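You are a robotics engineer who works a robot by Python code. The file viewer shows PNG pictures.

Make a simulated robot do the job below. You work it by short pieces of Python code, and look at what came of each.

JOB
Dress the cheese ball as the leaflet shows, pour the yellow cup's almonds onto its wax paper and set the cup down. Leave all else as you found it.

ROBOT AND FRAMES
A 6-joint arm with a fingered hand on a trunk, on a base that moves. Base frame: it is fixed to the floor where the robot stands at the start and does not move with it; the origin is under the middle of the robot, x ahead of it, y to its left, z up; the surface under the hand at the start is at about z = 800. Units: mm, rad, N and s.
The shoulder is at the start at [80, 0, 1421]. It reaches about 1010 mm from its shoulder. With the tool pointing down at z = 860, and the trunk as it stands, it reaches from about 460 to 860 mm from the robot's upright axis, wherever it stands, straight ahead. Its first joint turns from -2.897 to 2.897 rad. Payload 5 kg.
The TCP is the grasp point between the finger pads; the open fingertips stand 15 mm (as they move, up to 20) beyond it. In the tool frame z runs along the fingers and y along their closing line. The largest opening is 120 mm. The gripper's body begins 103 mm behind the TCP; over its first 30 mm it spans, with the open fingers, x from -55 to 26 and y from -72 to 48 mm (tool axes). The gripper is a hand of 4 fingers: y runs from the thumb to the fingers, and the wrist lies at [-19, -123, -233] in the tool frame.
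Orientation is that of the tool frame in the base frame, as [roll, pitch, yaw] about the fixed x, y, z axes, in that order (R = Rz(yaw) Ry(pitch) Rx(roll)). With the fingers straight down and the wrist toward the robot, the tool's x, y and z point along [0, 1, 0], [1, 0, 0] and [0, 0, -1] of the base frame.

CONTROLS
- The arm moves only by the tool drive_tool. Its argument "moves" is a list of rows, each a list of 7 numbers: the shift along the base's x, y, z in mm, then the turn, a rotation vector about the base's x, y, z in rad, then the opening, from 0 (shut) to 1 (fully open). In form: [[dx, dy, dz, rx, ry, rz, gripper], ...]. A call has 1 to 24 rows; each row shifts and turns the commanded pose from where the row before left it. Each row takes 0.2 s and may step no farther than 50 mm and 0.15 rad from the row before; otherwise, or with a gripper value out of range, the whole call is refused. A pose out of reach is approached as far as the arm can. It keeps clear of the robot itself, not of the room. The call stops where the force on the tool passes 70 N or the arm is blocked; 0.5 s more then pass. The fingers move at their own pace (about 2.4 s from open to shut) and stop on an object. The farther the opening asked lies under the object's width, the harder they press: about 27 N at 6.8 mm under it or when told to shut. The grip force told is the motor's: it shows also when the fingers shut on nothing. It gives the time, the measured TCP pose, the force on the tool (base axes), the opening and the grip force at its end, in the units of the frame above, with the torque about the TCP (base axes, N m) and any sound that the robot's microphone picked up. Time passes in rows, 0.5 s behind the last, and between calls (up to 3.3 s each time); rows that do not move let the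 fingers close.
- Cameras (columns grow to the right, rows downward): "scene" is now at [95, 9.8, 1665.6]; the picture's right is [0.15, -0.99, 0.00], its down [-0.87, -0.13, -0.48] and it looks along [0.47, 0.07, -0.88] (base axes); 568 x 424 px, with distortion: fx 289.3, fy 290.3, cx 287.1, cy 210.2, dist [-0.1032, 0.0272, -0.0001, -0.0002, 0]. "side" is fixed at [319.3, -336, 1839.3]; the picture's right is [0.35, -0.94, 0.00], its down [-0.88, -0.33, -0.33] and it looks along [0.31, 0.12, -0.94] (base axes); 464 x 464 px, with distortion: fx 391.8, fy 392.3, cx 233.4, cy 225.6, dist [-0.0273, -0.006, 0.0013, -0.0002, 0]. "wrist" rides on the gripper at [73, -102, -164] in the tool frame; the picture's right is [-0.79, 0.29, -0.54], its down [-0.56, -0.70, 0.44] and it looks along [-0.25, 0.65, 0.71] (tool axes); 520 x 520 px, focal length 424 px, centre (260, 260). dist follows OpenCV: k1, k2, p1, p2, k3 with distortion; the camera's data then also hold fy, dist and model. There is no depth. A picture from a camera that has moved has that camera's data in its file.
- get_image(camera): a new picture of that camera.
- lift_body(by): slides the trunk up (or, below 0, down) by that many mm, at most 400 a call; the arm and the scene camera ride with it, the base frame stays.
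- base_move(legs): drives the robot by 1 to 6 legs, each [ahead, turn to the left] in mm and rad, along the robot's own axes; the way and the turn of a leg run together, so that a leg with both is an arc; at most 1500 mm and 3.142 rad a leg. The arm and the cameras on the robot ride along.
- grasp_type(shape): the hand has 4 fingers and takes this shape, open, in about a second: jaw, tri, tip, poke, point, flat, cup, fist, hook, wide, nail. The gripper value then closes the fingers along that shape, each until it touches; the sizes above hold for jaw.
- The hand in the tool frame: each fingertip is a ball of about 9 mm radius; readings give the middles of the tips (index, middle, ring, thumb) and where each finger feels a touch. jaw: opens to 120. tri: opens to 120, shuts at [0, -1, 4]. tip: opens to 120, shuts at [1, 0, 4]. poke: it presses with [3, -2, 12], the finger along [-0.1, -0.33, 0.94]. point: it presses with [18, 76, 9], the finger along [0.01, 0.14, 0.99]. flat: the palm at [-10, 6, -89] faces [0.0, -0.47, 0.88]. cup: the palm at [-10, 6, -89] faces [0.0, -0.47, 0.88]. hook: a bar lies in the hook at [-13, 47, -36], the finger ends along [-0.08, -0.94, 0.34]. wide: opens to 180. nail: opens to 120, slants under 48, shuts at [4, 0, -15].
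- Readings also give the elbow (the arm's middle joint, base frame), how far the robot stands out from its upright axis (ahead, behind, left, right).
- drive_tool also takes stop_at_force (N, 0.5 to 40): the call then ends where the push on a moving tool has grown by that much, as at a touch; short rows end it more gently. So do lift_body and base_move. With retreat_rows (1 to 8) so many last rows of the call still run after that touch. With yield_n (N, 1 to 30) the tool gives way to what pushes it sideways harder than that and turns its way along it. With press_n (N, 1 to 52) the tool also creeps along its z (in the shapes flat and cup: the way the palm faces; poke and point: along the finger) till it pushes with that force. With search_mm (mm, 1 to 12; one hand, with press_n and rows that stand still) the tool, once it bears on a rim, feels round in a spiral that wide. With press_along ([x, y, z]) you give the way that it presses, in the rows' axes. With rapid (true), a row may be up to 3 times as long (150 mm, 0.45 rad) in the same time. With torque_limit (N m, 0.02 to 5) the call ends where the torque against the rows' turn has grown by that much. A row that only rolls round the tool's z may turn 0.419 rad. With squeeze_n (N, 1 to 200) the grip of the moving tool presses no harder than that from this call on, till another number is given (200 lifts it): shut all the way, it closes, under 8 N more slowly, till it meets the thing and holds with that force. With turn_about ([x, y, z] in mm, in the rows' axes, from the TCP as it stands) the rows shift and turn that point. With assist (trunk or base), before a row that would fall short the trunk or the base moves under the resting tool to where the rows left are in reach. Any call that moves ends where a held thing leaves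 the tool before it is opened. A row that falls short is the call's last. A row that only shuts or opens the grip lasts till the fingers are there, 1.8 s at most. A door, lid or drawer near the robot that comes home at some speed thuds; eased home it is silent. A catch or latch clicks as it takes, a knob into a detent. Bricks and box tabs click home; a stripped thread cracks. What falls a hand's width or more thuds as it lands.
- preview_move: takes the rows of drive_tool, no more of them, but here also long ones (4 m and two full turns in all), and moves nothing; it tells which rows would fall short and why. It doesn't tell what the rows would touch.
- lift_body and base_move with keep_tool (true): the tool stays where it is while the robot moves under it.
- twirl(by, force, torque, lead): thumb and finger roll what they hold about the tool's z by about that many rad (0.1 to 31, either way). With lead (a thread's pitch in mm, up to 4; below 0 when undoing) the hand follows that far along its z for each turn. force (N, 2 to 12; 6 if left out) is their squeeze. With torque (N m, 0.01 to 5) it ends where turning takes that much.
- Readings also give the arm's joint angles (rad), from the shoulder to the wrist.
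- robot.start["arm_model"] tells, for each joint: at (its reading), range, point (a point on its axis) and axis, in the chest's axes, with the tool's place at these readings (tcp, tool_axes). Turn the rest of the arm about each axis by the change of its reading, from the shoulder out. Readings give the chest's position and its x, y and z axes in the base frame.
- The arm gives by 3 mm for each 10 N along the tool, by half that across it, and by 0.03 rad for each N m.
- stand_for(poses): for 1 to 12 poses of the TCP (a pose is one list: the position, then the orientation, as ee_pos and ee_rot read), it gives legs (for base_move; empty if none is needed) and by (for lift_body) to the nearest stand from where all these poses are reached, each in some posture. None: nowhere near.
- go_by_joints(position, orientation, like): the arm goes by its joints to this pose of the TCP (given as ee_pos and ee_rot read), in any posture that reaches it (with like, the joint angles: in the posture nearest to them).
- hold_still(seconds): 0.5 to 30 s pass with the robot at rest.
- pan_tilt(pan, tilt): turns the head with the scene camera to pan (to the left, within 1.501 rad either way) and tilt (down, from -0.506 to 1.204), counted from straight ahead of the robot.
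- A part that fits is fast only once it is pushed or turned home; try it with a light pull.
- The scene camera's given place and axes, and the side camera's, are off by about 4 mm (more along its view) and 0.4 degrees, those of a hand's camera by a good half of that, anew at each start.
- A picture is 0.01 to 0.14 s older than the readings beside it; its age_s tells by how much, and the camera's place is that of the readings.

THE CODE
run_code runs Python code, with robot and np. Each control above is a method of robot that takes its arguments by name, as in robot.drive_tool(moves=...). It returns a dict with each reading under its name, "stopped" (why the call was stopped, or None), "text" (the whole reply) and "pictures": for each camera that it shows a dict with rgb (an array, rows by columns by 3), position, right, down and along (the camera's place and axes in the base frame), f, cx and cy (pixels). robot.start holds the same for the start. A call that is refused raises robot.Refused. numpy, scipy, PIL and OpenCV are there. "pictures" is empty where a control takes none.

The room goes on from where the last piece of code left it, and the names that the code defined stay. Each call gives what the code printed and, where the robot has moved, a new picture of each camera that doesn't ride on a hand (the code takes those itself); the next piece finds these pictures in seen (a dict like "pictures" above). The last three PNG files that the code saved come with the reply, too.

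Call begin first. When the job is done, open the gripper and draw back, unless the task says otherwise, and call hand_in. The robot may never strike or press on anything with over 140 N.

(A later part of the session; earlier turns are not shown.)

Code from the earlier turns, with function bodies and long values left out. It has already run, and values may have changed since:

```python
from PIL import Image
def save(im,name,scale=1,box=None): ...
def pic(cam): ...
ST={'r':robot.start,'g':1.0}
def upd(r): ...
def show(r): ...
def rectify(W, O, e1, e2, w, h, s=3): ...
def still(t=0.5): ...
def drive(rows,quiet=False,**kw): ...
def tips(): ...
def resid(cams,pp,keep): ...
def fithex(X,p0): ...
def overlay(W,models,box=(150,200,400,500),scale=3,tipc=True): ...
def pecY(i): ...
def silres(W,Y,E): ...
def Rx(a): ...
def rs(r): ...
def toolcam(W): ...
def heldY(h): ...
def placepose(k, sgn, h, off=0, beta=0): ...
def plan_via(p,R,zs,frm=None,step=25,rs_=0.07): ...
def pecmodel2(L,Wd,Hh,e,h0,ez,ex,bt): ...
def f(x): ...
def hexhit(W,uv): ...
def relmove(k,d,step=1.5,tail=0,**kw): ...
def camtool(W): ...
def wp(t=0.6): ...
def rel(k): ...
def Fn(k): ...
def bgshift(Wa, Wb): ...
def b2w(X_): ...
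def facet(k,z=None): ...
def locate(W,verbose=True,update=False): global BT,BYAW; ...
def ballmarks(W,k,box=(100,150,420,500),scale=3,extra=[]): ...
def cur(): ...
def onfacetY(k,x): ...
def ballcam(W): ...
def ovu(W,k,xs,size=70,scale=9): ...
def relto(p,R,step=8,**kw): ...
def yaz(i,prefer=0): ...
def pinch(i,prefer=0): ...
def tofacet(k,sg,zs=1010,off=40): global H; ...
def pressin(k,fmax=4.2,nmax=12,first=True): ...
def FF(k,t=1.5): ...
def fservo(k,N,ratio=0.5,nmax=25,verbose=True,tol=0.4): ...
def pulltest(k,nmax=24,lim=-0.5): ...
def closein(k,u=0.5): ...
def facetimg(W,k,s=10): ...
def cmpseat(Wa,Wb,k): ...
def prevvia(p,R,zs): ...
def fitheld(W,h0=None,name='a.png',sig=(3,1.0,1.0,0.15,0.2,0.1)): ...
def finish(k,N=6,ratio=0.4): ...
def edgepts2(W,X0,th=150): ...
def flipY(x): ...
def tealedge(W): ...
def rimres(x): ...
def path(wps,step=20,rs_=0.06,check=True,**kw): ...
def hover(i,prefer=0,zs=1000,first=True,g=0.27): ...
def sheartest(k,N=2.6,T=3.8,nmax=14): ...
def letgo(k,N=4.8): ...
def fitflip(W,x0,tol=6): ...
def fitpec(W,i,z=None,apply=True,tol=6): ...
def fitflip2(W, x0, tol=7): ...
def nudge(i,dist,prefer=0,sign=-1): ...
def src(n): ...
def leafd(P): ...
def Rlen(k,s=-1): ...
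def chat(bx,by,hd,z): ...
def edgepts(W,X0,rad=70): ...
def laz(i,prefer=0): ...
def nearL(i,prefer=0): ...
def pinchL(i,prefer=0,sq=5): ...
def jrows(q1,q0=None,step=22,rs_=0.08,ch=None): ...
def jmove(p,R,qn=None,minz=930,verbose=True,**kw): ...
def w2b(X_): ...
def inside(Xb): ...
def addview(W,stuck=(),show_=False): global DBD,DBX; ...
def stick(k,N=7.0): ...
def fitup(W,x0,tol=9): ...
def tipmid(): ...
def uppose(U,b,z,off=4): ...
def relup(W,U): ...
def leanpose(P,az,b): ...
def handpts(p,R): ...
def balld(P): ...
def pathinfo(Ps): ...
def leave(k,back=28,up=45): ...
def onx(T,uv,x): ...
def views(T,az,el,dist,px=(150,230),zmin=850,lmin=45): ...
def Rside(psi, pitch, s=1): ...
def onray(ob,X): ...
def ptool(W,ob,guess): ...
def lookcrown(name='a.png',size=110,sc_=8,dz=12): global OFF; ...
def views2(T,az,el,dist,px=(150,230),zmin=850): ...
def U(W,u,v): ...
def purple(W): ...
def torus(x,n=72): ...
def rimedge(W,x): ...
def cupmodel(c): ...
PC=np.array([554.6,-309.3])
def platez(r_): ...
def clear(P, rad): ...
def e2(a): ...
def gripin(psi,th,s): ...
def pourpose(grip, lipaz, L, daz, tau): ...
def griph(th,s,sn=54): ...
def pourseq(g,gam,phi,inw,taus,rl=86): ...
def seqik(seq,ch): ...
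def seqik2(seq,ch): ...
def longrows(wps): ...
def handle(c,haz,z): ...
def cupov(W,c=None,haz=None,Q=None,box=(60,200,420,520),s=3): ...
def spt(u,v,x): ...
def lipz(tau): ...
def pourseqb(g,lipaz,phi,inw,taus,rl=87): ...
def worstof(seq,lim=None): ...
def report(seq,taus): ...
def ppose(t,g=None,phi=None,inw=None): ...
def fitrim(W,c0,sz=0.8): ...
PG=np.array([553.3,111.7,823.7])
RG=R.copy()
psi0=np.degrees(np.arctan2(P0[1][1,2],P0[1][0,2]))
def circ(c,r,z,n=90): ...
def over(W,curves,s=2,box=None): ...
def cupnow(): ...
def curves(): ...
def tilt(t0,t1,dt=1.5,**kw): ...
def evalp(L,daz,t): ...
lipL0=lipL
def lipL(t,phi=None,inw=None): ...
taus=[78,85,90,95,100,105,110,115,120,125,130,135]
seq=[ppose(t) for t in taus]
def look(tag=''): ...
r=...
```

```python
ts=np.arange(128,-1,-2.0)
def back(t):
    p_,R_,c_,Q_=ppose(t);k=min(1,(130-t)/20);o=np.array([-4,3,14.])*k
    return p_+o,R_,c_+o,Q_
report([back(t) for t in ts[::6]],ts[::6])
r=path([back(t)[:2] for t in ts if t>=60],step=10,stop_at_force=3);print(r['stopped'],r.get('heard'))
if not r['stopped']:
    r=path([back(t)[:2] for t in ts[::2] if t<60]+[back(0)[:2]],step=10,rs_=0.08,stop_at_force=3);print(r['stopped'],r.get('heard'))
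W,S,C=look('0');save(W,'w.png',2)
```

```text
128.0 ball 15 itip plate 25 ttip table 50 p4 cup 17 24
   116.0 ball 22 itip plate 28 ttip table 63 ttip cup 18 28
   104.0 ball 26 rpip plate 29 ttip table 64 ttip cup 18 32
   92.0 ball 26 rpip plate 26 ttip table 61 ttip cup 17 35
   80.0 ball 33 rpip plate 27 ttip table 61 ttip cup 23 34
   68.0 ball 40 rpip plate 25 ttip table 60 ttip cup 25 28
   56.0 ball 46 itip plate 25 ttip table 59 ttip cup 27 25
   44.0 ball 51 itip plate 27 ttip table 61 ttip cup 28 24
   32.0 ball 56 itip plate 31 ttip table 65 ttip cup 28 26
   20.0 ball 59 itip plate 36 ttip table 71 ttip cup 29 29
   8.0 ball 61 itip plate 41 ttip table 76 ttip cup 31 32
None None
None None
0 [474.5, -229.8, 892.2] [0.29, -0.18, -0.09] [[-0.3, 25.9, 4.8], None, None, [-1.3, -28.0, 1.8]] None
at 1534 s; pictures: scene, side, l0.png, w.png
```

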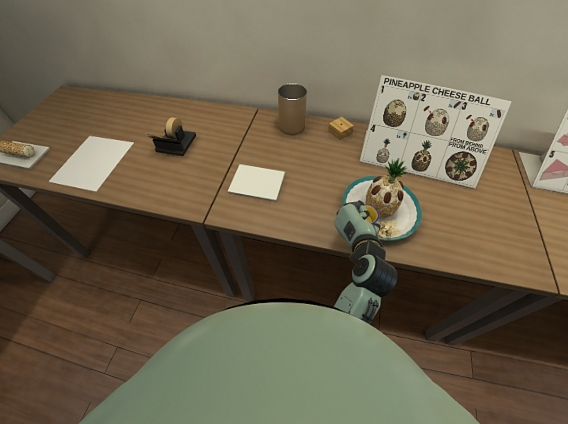

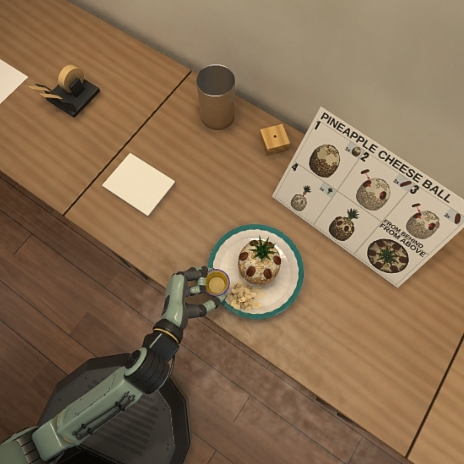

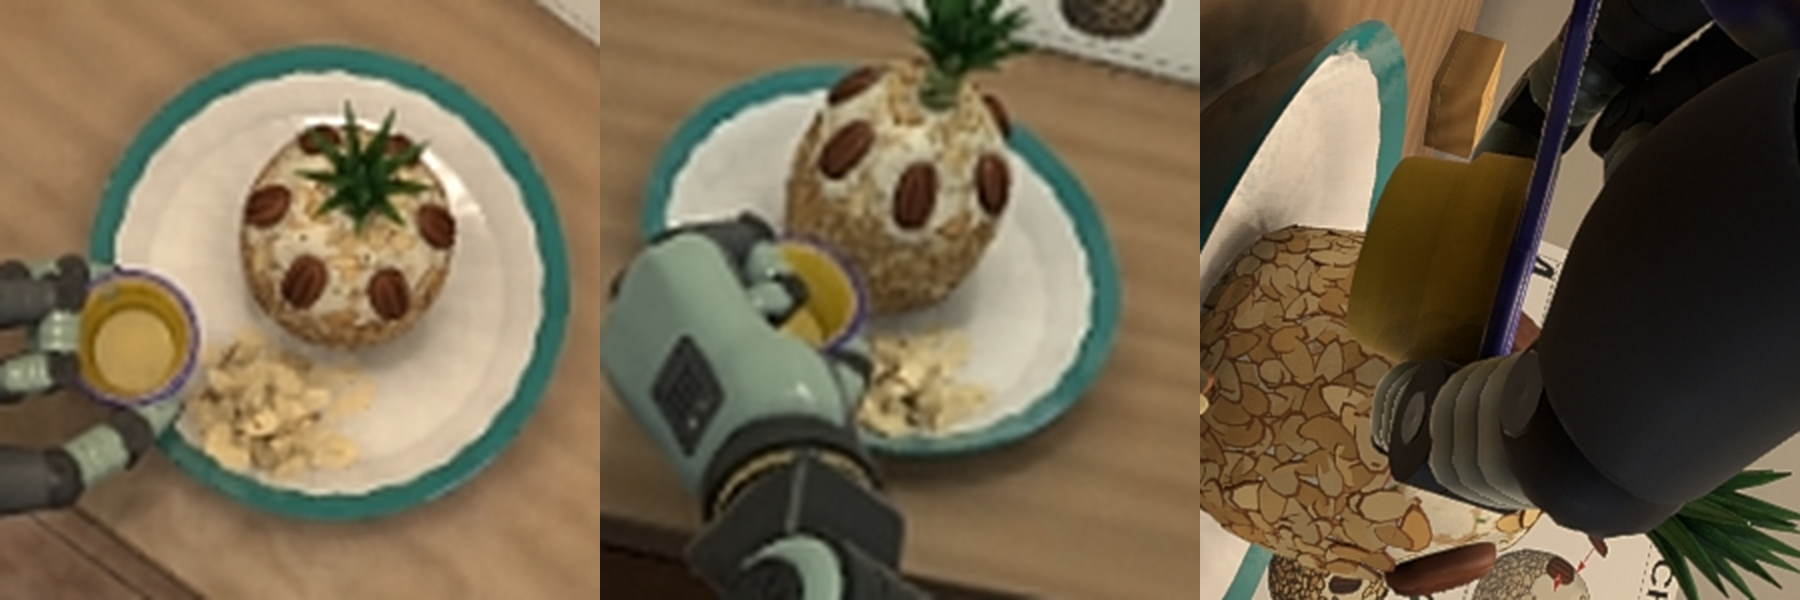

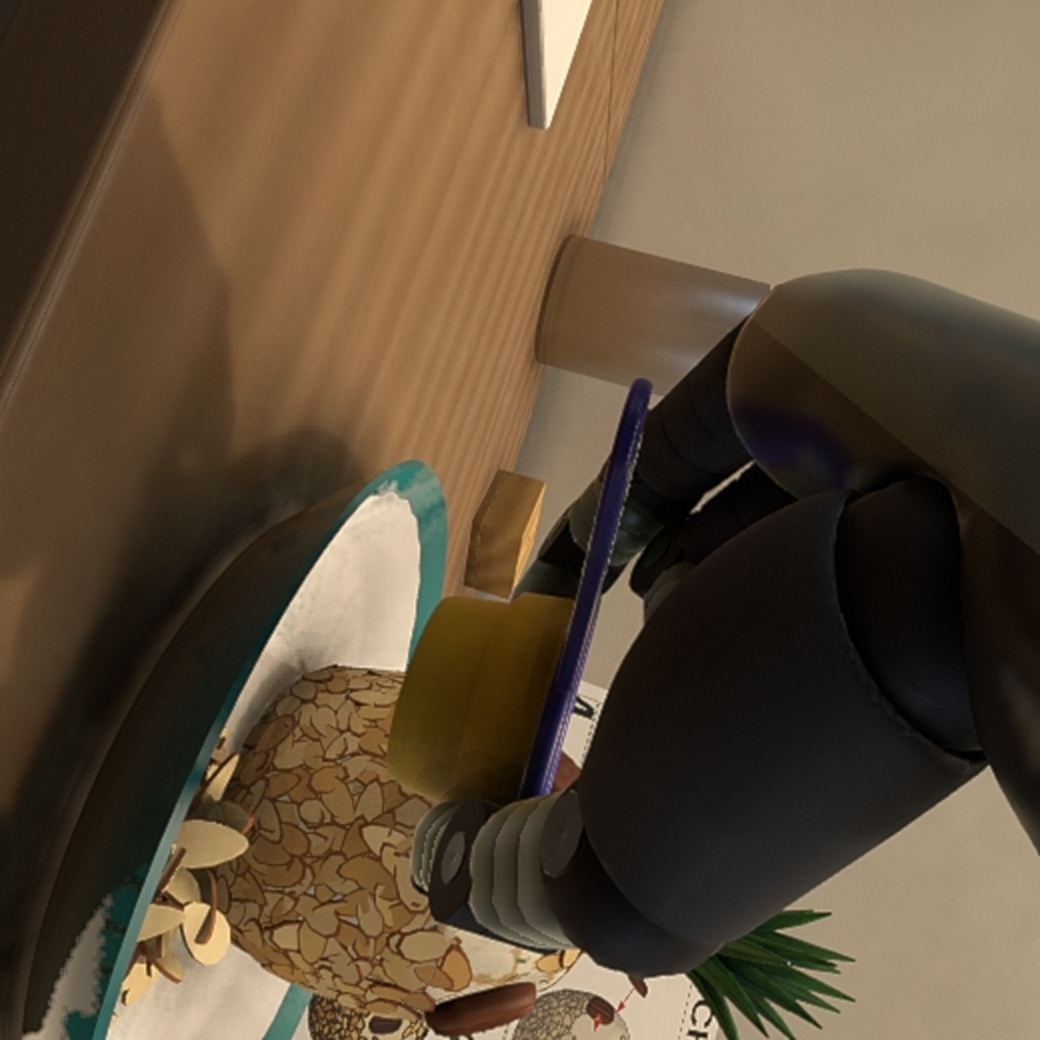

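```python
p,R=cur()
wb=[(p+[0,0,25],R),((480,-200,930),Rside(psi0,28)),((500,-90,950),Rside(-55,28)),((540,40,950),Rside(-75,28)),(PG+[1.2,0,80],RG),(PG+[1.2,0,12],RG)]
r=path(wb,step=16,rs_=0.05);print(r['stopped'])
r=still(1.0);show(r)
r=path([(PG+[1.2,0,3],RG)],step=2,stop_at_force=2.5);show(r)
W=wp(1.0);show(ST['r']);save(W,'w.png',2)
```

```text
None
pos [555.9, 110.7, 835.0] rot [3.138, 1.081, 1.488] F [-0.3, -0.2, -1.0] M [-0.01, 0.0, 0.0] open 46.6 gf 11.9 q [-0.628, 0.44, 0.0, 1.243, -1.187, -1.602, 0.204] stop None
    {'mean force': [-0.09, 0.07, -0.31], 'touch': [[-0.9, 26.2, 5.2], None, None, [0.5, -27.9, 2.8]]}
pos [552.6, 112.1, 828.4] rot [3.137, 1.088, 1.466] F [0.2, 0.0, -0.2] M [-0.04, -0.02, 0.02] open 46.6 gf 12.2 q [-0.632, 0.452, 0.0, 1.196, -1.194, -1.609, 0.241] stop None
    {'touch': [[-0.4, 26.0, 5.1], None, None, [-0.7, -27.9, 2.5]], "joints allow a turn about the tool's z of": [0.698, -1.92]}
pos [552.6, 111.9, 828.3] rot [3.137, 1.088, 1.466] F [-0.9, 0.6, -0.2] M [0.01, 0.01, -0.03] open 46.6 gf 11.3 q [-0.632, 0.452, 0.0, 1.196, -1.194, -1.609, 0.243] stop None
    {'mean force': [0.03, 0.11, -0.09], 'touch': [[-2.0, 26.2, 4.8], None, None, [-0.9, -27.7, 1.6]]}
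at 1546 s; pictures: scene, side, w.png
```

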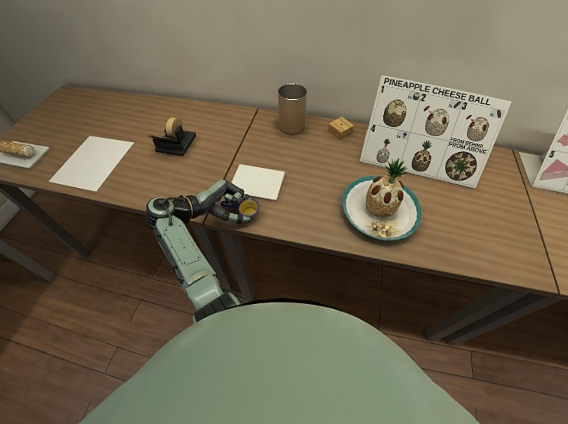

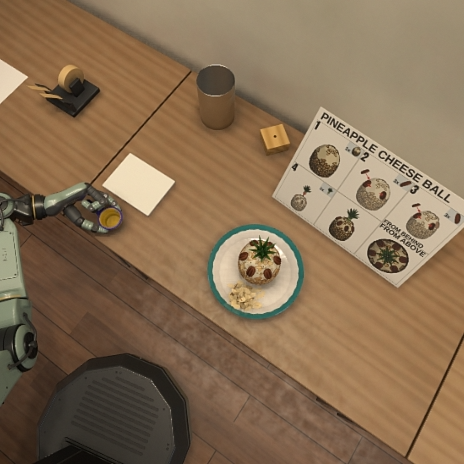

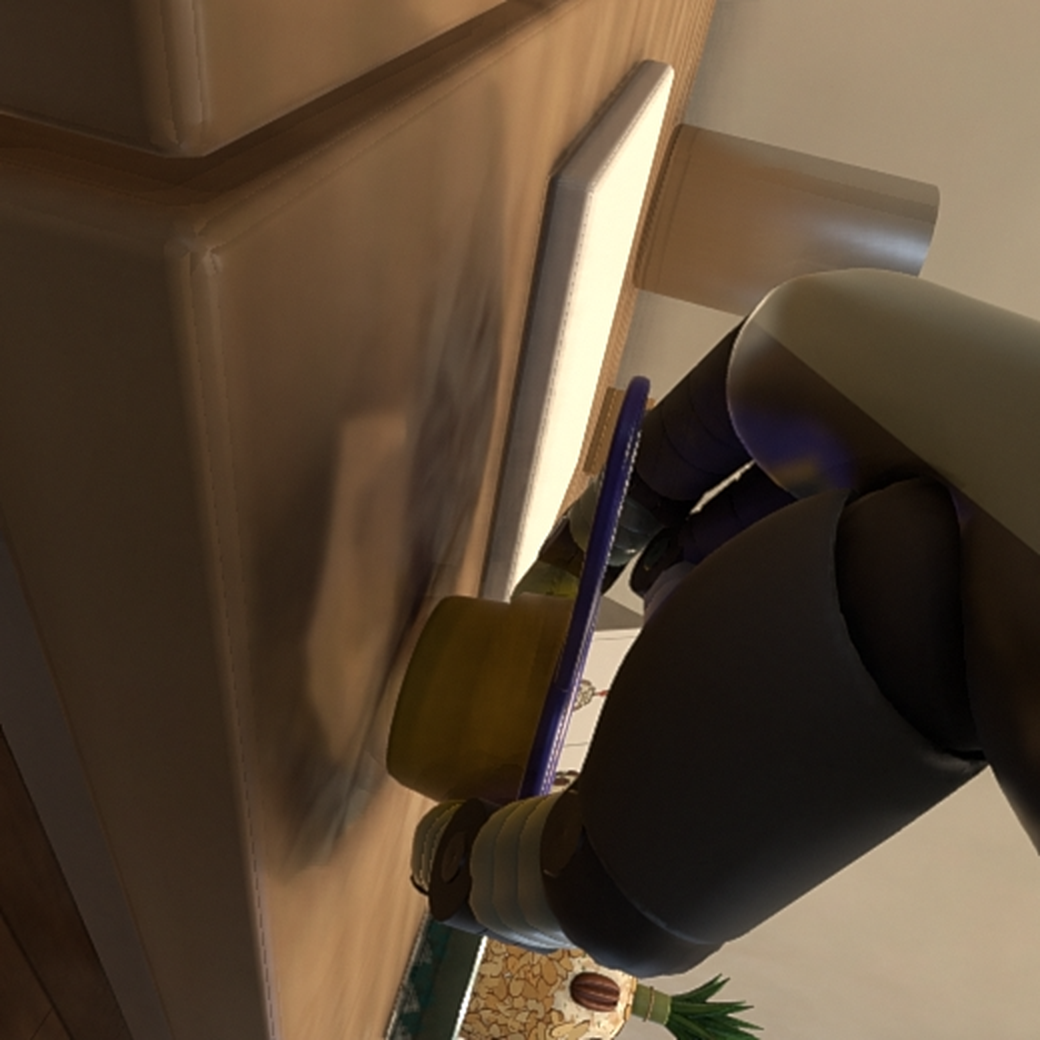

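```python
for i in range(8):
    r=drive([[0,0,-0.5,0,0,0,0.0]]*2+[[0,0,0,0,0,0,0.0]]*3,True,stop_at_force=2.5)
    r2=still(0.8);print(r2['ee_pos'],r2['mean force'],r['stopped'],r.get('heard'))
    if r['stopped'] or r2['mean force'][2]>0.5 or r2['ee_pos'][2]<822.8: break
W=wp(0.6);show(ST['r']);save(W,'w.png',3,(130,150,400,500))
```

```text
[552.9, 113.9, 826.4] [0.12, 0.13, -0.07] None None
[553.6, 112.5, 827.0] [0.16, 0.03, -0.59] None None
[553.1, 112.5, 826.3] [0.02, -0.15, -0.23] None None
[552.8, 112.1, 823.5] [0.33, -0.14, 0.22] None None
[554.4, 112.5, 822.5] [0.18, -0.14, 2.03] None None
pos [554.4, 112.5, 822.5] rot [3.133, 1.088, 1.463] F [-0.1, 0.0, 1.1] M [0.02, 0.0, -0.01] open 46.6 gf 11.7 q [-0.632, 0.454, 0.0, 1.178, -1.194, -1.604, 0.257] stop None
    {'mean force': [-0.12, -0.2, 1.86], 'touch': [[-1.5, 25.7, 4.6], None, None, [-1.0, -27.4, 1.7]]}
at 1556 s; pictures: scene, side, w.png
```

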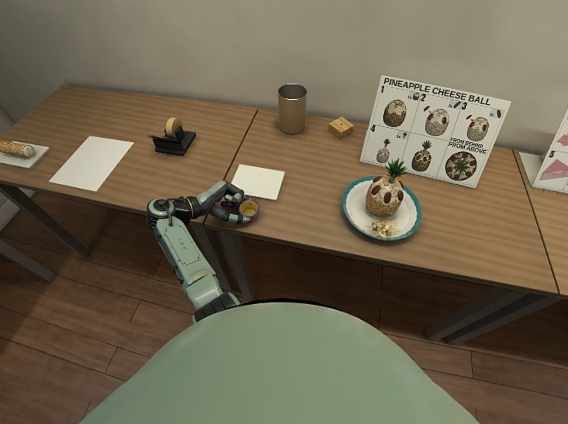

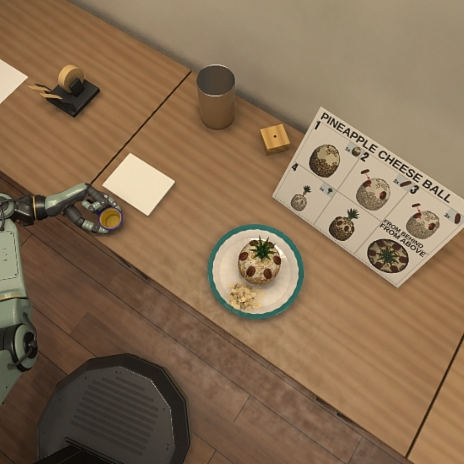

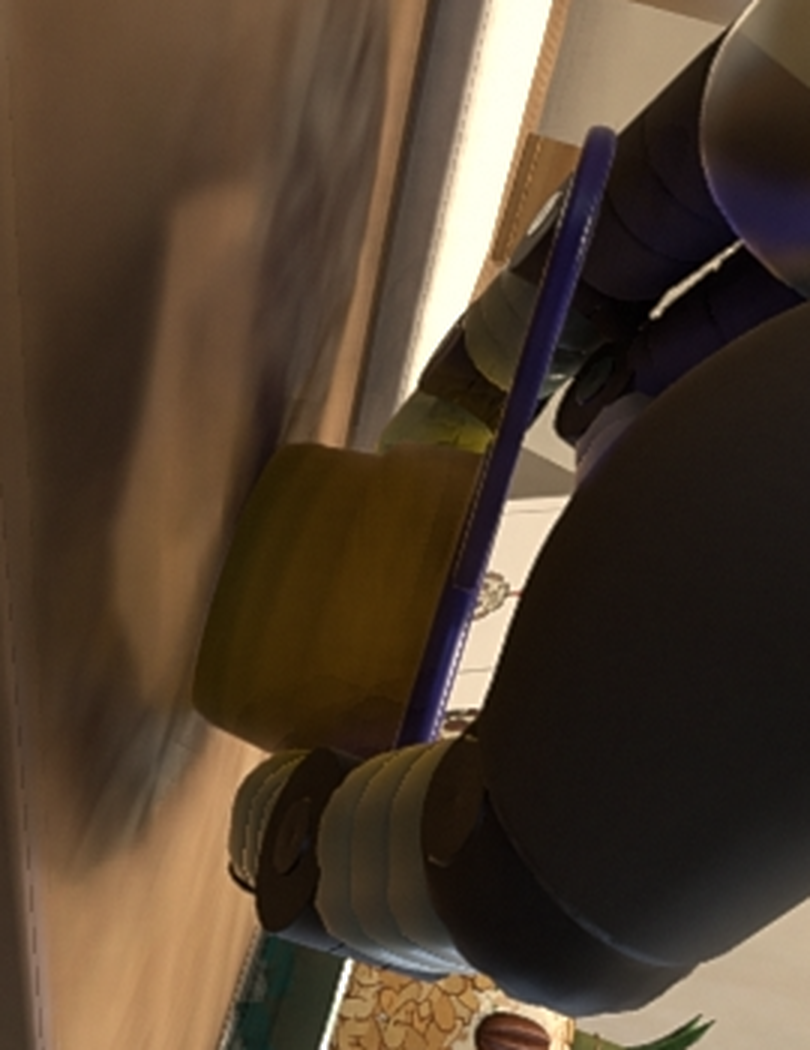

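```python
r=drive([[0,0,0,0,0,0,0.0]]*3,squeeze_n=3)
r=drive([[0,0,0,0,0,0,0.48]]+[[0,0,0,0,0,0,0.48]]*2)
r=drive([[0,0,1,0,0,0,0.56]]+[[0,0,1,0,0,0,0.62]]+[[0,0,0,0,0,0,0.70]]*3)
Wa=wp(0.6);print(ST['r'].get('touch'),tips().round(1))
r=drive([[0,0,4,0,0,0,0.70]]*10,stop_at_force=2.5)
Wb=wp(0.6)
if not r['stopped']:
    r=drive([[0,0,15,0,0,0,0.70]]*8)
Wc=wp(0.6)
Image.fromarray(np.hstack([w_['rgb'] for w_ in (Wa,Wb,Wc)])).save('w.png')
S=pic('side');save(S,'s.png',4,(60,130,330,340))
```

```text
pos [554.5, 112.4, 822.1] rot [3.133, 1.088, 1.463] F [-0.4, 0.2, 0.0] M [0.02, -0.01, 0.01] open 48.2 gf 3.3 q [-0.632, 0.454, 0.0, 1.178, -1.194, -1.604, 0.257] stop None
    {'mean force': [-0.14, -0.16, 1.15], 'touch': [[-2.2, 25.3, 5.1], None, None, [-2.0, -27.9, 1.0]], "joints allow a turn about the tool's z of": [0.698, -1.92]}
pos [554.5, 112.4, 822.0] rot [3.137, 1.088, 1.466] F [-0.6, 1.1, -0.2] M [0.0, -0.05, 0.03] open 57.3 gf 0.1 q [-0.632, 0.454, 0.0, 1.178, -1.194, -1.604, 0.257] stop None
    {'mean force': [0.12, 0.1, 0.23], "joints allow a turn about the tool's z of": [0.698, -1.92]}
pos [553.3, 111.7, 825.1] rot [3.133, 1.088, 1.463] F [-0.1, 0.4, -0.5] M [0.0, 0.02, 0.02] open 86.4 gf 0.1 q [-0.63, 0.454, 0.0, 1.183, -1.194, -1.606, 0.251] stop None
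    {'mean force': [-0.05, -0.25, -0.12], "joints allow a turn about the tool's z of": [0.698, -1.92]}
None [[603.  101.9 822.8]
 [553.7 155.4 860.4]
 [550.  155.1 885.7]
 [500.8 113.1 822.4]]
pos [553.8, 111.1, 863.7] rot [3.138, 1.085, 1.469] F [0.2, 0.8, 0.6] M [0.02, -0.01, 0.0] open 86.4 gf 0.1 q [-0.63, 0.454, 0.0, 1.299, -1.199, -1.646, 0.143] stop None
    {"joints allow a turn about the tool's z of": [0.873, -1.571]}
pos [553.1, 112.8, 984.0] rot [3.139, 1.084, 1.471] F [0.4, 0.5, 0.0] M [0.0, 0.01, 0.01] open 86.4 gf 0.0 q [-0.632, 0.524, 0.0, 1.545, -1.237, -1.758, -0.154] stop None
    {"joints allow a turn about the tool's z of": [1.047, -0.873]}
at 1567 s; pictures: scene, side, w.png, s.png
```

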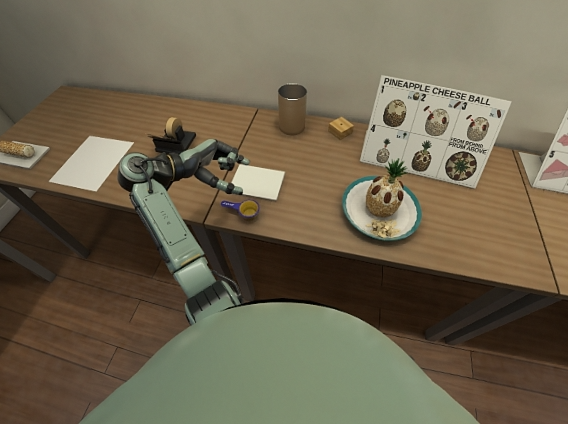

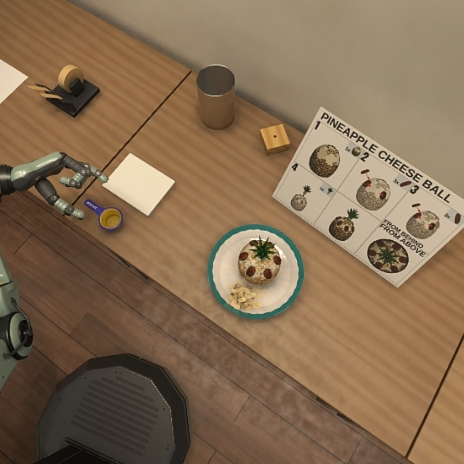

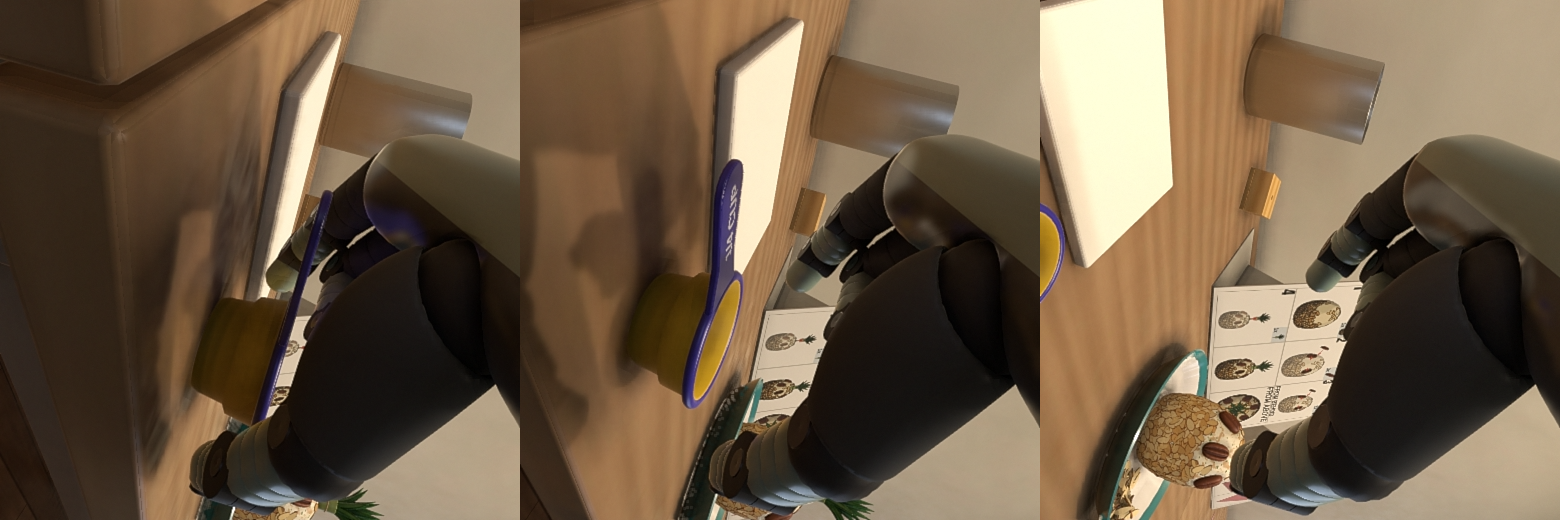

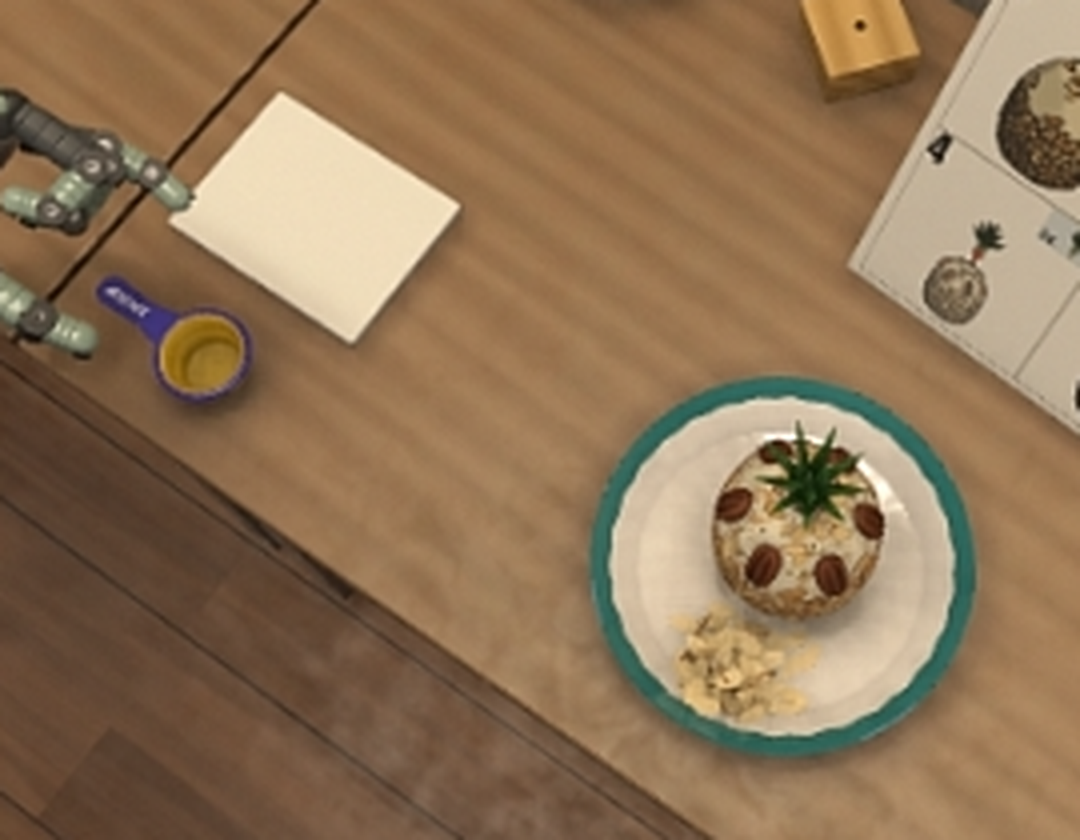

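```python
T=np.array([500,-305,815.])
for az,el,dist in [(170,65,330),(150,65,330),(170,55,330),(130,60,330),(170,70,380)]:
    V=views2(T,az,el,dist,px=(170,250),zmin=930)
    print(az,el,dist,len(V))
    for v in V[:3]:
        print('   ',round(v[0],2),v[1].round(0),v[3].round(2),round(v[4]));
        try:
            rows,Ps=jrows(v[3]);pathinfo(Ps)
        except Exception as e: print(e)
```

```text
170 65 330 0
150 65 330 0
170 55 330 0
130 60 330 0
170 70 380 0
at 1567 s; pictures: none, as the robot has not moved
```

```python
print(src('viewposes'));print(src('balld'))
for az,el,dist in [(170,65,400),(120,60,400),(90,60,380),(60,60,380),(170,45,330),(130,45,330),(100,45,330),(200,55,380),(240,55,380),(170,80,450)]:
    V=views2(T,az,el,dist,px=(170,250),zmin=900)
    print(az,el,dist,len(V))
    for v in V[:2]:
        print('   ',round(v[0],2),v[1].round(0),v[3].round(2),round(v[4]));
        try:
            rows,Ps=jrows(v[3]);pathinfo(Ps)
        except Exception as e: print(e)
```

```text
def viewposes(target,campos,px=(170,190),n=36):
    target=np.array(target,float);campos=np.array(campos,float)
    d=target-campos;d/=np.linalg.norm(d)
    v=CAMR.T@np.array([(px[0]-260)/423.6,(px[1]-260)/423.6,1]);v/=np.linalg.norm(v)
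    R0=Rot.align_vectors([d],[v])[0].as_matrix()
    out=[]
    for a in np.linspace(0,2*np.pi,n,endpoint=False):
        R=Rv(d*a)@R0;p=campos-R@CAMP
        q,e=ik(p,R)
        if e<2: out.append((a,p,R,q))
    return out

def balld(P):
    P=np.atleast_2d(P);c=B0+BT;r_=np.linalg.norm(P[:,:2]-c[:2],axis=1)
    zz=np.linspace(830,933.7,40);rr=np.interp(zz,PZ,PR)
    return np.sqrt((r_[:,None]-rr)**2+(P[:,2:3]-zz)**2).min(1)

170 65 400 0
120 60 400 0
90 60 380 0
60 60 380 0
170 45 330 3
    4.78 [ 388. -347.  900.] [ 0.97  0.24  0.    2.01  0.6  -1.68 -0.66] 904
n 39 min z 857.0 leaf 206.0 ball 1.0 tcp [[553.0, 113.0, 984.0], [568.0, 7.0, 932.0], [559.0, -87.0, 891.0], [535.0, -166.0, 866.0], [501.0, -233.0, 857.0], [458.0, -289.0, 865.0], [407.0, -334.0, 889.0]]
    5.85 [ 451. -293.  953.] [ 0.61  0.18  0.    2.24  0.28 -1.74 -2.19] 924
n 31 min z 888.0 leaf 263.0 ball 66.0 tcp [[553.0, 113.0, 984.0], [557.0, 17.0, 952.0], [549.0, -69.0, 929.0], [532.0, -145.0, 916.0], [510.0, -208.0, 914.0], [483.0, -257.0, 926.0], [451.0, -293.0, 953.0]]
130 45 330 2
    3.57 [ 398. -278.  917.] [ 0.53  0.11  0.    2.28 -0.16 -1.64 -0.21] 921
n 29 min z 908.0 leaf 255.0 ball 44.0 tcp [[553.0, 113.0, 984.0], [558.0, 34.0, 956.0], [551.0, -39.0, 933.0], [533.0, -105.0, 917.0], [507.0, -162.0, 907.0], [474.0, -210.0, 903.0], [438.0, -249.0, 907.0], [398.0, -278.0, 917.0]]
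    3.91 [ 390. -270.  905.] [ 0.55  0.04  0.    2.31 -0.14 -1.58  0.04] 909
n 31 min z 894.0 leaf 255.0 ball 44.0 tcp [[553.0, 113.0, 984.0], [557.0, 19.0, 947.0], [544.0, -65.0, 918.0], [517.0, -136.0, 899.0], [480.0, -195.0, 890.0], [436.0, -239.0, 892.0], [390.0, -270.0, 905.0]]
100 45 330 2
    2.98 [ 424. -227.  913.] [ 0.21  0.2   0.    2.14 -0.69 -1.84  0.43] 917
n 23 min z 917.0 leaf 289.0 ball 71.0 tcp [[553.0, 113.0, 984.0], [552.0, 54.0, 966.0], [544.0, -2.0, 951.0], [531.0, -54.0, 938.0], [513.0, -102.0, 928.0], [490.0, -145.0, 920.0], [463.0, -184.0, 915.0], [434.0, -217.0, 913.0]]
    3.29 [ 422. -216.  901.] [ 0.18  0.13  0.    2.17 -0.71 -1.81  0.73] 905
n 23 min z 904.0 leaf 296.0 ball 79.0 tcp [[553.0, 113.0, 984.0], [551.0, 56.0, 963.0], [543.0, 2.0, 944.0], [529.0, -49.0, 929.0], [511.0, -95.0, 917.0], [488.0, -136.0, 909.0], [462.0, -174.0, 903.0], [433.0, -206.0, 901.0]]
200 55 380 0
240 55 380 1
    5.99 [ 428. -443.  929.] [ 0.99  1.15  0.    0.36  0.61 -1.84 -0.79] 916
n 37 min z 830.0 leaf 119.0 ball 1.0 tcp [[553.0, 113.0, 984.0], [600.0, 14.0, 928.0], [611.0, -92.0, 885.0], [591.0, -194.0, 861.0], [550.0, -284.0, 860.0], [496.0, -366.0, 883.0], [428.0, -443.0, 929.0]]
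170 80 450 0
at 1567 s; pictures: none, as the robot has not moved
```

```python
r=upd(robot.lift_body(by=170));show(r)
for az,el,dist in [(170,65,380),(130,60,380),(100,60,360),(170,55,360),(170,75,420)]:
    V=views2(T,az,el,dist,px=(170,250),zmin=930)
    print(az,el,dist,len(V))
    for v in V[:2]:
        print('   ',round(v[0],2),v[1].round(0),v[3].round(2),round(v[4]));
        try:
            rows,Ps=jrows(v[3]);pathinfo(Ps)
        except Exception as e: print(e)
```

```text
pos [552.5, 113.3, 1152.6] rot [3.137, 1.088, 1.467] F [0.2, 0.2, 0.4] M [-0.02, 0.01, 0.02] open 86.4 gf 0.1 q [-0.632, 0.524, 0.0, 1.545, -1.239, -1.759, -0.155] stop None
170 65 380 16
    3.75 [ 380. -332.  964.] [ 0.9   0.25  0.    1.75  0.36 -1.68 -0.22] 966
n 39 min z 957.0 leaf 265.0 ball 48.0 tcp [[552.0, 113.0, 1153.0], [565.0, 9.0, 1094.0], [554.0, -84.0, 1042.0], [525.0, -163.0, 1001.0], [487.0, -227.0, 973.0], [443.0, -278.0, 959.0], [396.0, -320.0, 960.0]]
    3.83 [ 391. -343.  970.] [ 0.87  0.31  0.    1.71  0.34 -1.69 -0.45] 972
n 37 min z 964.0 leaf 263.0 ball 49.0 tcp [[552.0, 113.0, 1153.0], [566.0, 6.0, 1095.0], [555.0, -91.0, 1044.0], [527.0, -173.0, 1004.0], [487.0, -241.0, 978.0], [441.0, -296.0, 966.0], [391.0, -343.0, 970.0]]
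130 60 380 14
    3.4 [ 404. -284.  981.] [ 0.57  0.16  0.    1.96 -0.07 -1.62 -0.27] 983
n 31 min z 983.0 leaf 296.0 ball 85.0 tcp [[552.0, 113.0, 1153.0], [560.0, 20.0, 1107.0], [549.0, -65.0, 1066.0], [523.0, -138.0, 1032.0], [488.0, -199.0, 1006.0], [448.0, -247.0, 989.0], [404.0, -284.0, 981.0]]
    3.45 [ 417. -290.  989.] [ 0.54  0.21  0.    1.92 -0.1  -1.65 -0.5 ] 987
n 31 min z 987.0 leaf 293.0 ball 84.0 tcp [[552.0, 113.0, 1153.0], [560.0, 23.0, 1111.0], [551.0, -60.0, 1073.0], [529.0, -134.0, 1041.0], [497.0, -197.0, 1016.0], [459.0, -249.0, 998.0], [417.0, -290.0, 989.0]]
100 60 360 6
    2.93 [ 432. -253.  966.] [ 0.38  0.22  0.    1.83 -0.37 -1.71  0.26] 967
n 27 min z 967.0 leaf 298.0 ball 77.0 tcp [[552.0, 113.0, 1153.0], [558.0, 39.0, 1115.0], [553.0, -30.0, 1079.0], [537.0, -93.0, 1046.0], [513.0, -149.0, 1018.0], [483.0, -196.0, 994.0], [449.0, -236.0, 974.0]]
    3.31 [ 426. -240.  959.] [ 0.37  0.16  0.    1.88 -0.39 -1.69  0.53] 962
n 27 min z 962.0 leaf 309.0 ball 85.0 tcp [[552.0, 113.0, 1153.0], [557.0, 40.0, 1112.0], [550.0, -28.0, 1073.0], [532.0, -90.0, 1039.0], [507.0, -143.0, 1009.0], [477.0, -188.0, 985.0], [443.0, -225.0, 966.0]]
170 55 360 10
    4.48 [ 370. -333.  928.] [ 0.97  0.14  0.    1.74  0.5  -1.47 -0.42] 935
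n 41 min z 921.0 leaf 255.0 ball 29.0 tcp [[552.0, 113.0, 1153.0], [567.0, 8.0, 1087.0], [556.0, -85.0, 1027.0], [526.0, -162.0, 977.0], [486.0, -223.0, 942.0], [443.0, -270.0, 922.0], [400.0, -309.0, 920.0]]
    4.55 [ 380. -343.  936.] [ 0.94  0.18  0.    1.73  0.48 -1.5  -0.63] 943
n 39 min z 931.0 leaf 255.0 ball 33.0 tcp [[552.0, 113.0, 1153.0], [568.0, 5.0, 1088.0], [556.0, -91.0, 1029.0], [526.0, -171.0, 982.0], [486.0, -235.0, 948.0], [442.0, -286.0, 931.0], [396.0, -329.0, 932.0]]
170 75 420 0
at 1569 s; pictures: scene, side
```

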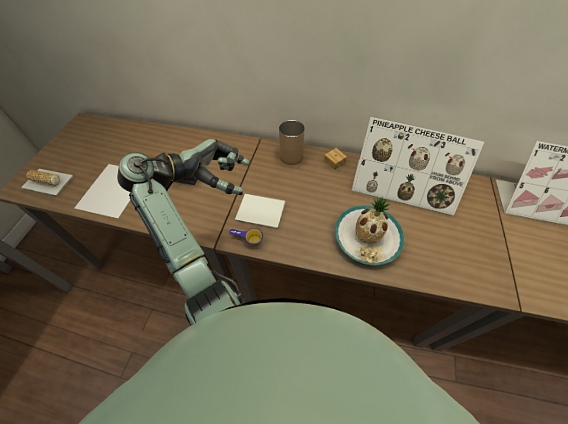

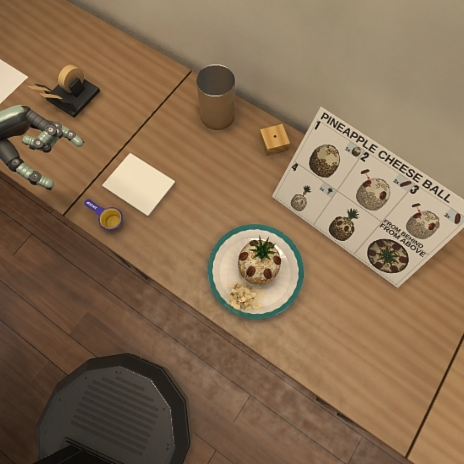

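```python
V=views2(T,130,60,380,px=(170,250),zmin=930);v=V[0]
r=jmove(v[1]+[0,0,70],v[2],qn=v[3],minz=1000)
print(r['stopped'])
r=path([(v[1],v[2])],step=15)
W=wp(1.0);show(ST['r']);save(W,'w.png',2)
top=rectify(W,np.array([PC[0]+170,PC[1]+170,812.]),np.array([0,-1.,0]),np.array([-1.,0,0]),340,340,3)
Image.fromarray(top).save('t.png')
```

```text
q [ 0.57  0.25  0.    2.07 -0.08 -1.83 -0.29]
n 29 min z 1048.0 leaf 320.0 ball 137.0 tcp [[552.0, 113.0, 1153.0], [557.0, 34.0, 1122.0], [550.0, -38.0, 1096.0], [533.0, -103.0, 1076.0], [508.0, -161.0, 1061.0], [477.0, -210.0, 1052.0], [442.0, -251.0, 1049.0], [404.0, -284.0, 1051.0]]
None
pos [403.7, -284.8, 981.2] rot [-2.962, 0.191, 1.194] F [-0.8, 0.1, 1.4] M [-0.01, -0.01, -0.01] open 86.4 gf 0.1 q [0.574, 0.155, 0.0, 1.962, -0.073, -1.621, -0.278] stop None
    {'mean force': [0.06, -0.01, -0.01]}
at 1579 s; pictures: scene, side, w.png, t.png
```

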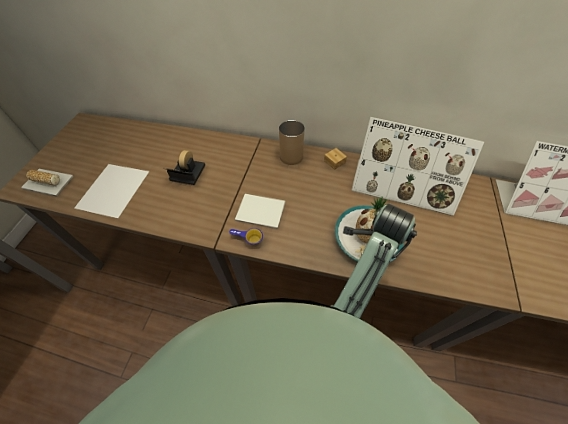

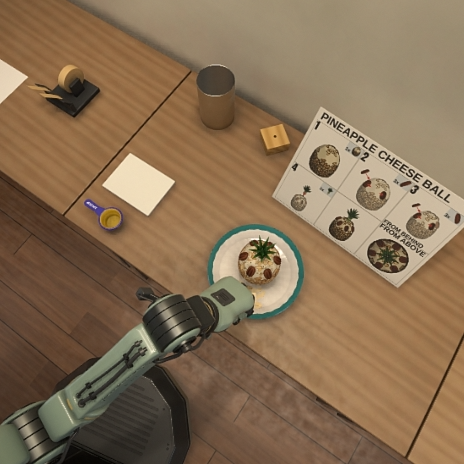

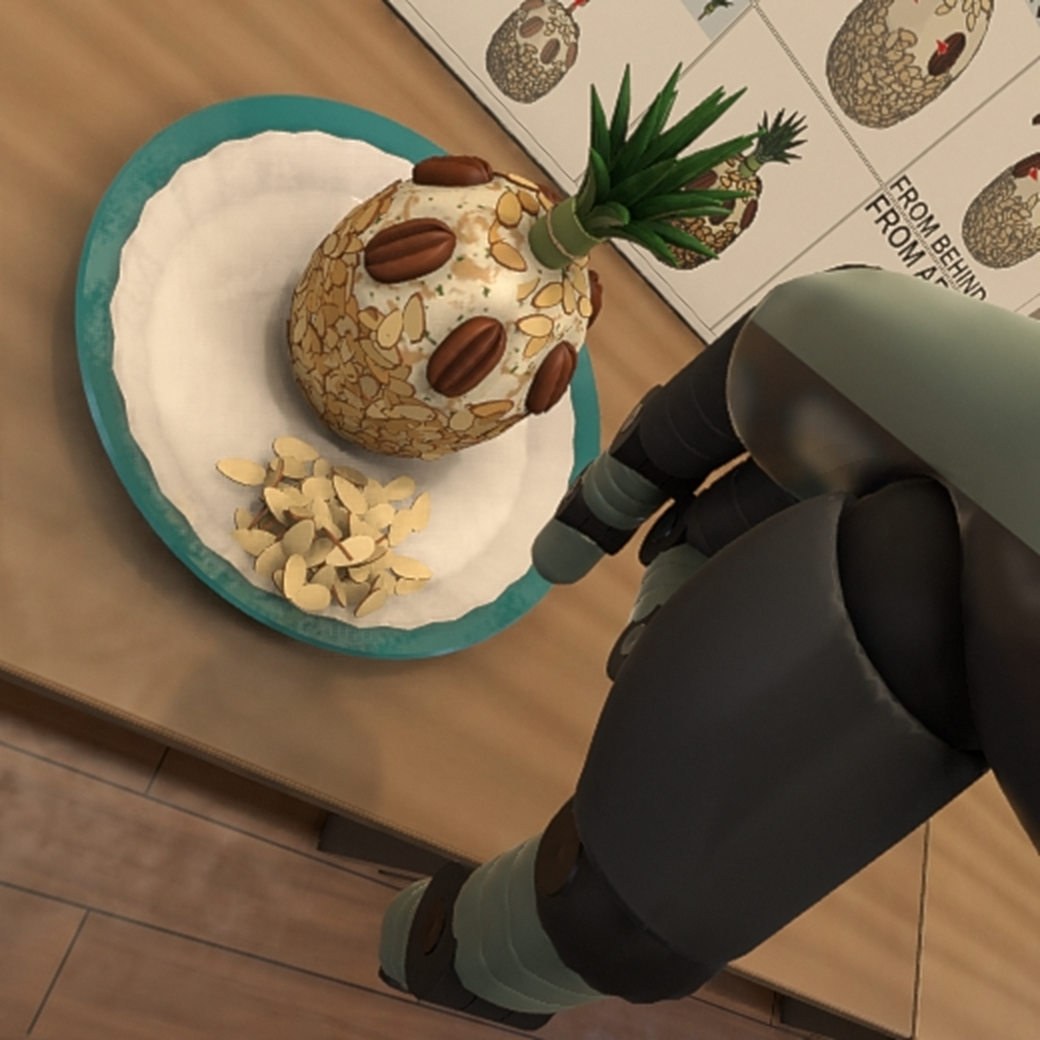

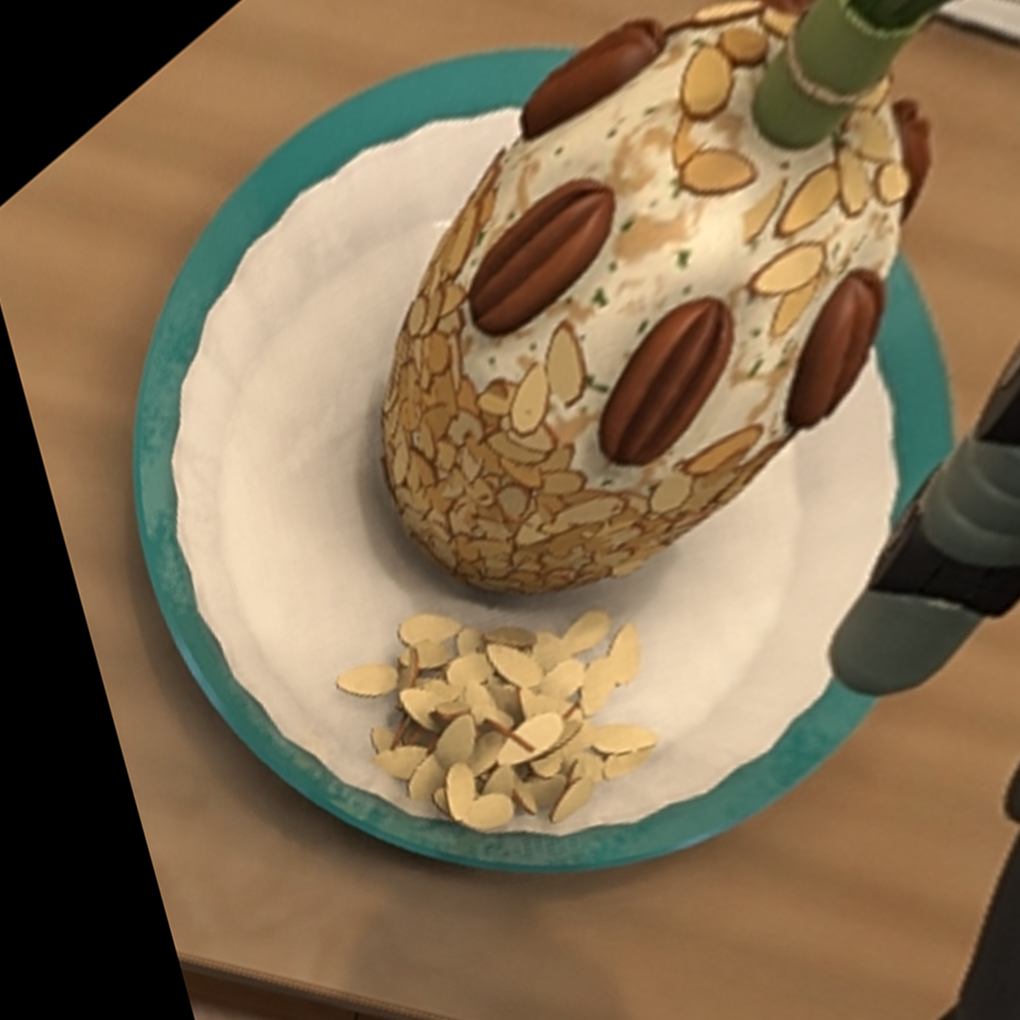

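```python
save(W,'z.png',8,(95,205,230,330))
p,R=cur()
r=path([(p+[-10,20,110],R)],step=20)
TL_=np.array([810,-450,940.])
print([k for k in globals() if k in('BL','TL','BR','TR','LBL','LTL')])
for az,el,dist in [(160,35,520),(160,40,560),(150,35,560),(165,30,560)]:
    V=views2(TL_,az,el,dist,px=(200,170),zmin=1040)
    print(az,el,dist,len(V))
    for v in V[:2]:
        print('   ',round(v[0],2),v[1].round(0),v[3].round(2),round(v[4]));
        rows,Ps=jrows(v[3]);pathinfo(Ps)
```

```text
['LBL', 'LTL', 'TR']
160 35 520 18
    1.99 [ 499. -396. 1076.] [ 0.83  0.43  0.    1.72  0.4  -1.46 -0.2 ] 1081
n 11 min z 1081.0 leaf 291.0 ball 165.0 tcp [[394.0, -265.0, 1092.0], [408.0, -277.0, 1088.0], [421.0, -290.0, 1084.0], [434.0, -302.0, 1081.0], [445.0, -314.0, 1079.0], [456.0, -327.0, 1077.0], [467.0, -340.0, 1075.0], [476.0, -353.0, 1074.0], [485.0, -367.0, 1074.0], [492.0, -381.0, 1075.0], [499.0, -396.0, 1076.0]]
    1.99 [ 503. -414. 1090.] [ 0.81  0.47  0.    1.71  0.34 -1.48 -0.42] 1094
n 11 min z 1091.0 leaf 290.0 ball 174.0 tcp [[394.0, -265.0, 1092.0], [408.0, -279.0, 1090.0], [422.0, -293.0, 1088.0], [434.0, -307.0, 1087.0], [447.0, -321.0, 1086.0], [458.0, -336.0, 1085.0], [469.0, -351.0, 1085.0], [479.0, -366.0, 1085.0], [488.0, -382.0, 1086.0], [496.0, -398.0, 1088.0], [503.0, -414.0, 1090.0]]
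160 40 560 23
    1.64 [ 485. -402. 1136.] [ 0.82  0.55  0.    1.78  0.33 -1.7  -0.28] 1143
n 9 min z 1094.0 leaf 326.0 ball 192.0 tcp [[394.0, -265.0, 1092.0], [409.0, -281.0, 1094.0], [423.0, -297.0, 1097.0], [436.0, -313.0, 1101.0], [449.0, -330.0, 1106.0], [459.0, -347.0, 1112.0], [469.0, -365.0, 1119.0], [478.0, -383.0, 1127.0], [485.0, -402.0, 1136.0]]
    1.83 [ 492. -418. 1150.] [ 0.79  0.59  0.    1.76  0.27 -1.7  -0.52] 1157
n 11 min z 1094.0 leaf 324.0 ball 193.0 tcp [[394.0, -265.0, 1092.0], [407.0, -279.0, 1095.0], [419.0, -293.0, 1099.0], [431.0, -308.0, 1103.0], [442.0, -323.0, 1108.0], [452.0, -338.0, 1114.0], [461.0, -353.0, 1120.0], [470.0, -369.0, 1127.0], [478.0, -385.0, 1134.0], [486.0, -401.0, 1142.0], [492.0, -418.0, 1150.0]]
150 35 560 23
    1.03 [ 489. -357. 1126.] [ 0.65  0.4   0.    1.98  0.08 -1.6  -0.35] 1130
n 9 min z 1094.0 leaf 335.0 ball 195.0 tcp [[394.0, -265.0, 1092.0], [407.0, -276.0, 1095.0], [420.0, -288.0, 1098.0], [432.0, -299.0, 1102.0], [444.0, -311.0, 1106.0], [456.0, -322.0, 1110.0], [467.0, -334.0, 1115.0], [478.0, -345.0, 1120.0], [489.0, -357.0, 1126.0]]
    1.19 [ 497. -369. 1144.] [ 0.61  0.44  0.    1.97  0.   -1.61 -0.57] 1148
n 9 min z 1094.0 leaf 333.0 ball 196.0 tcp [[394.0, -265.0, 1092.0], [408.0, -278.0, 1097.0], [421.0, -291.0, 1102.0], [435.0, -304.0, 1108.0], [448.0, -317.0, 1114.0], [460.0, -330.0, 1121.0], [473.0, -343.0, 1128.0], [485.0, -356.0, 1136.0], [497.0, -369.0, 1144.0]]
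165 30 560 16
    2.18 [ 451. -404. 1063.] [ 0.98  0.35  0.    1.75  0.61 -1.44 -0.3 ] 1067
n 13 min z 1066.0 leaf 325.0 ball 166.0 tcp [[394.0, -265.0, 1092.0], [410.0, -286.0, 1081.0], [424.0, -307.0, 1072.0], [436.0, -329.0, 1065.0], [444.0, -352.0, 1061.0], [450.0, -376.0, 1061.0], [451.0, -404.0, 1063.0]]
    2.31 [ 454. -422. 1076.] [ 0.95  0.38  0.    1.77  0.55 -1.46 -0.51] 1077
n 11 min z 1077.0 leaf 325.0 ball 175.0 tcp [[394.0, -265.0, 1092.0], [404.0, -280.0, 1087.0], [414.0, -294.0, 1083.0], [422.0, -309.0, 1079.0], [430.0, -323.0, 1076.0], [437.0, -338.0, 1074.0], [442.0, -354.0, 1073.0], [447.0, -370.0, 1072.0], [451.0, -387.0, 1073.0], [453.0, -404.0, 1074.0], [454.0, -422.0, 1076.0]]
at 1580 s; pictures: scene, side, z.png
```

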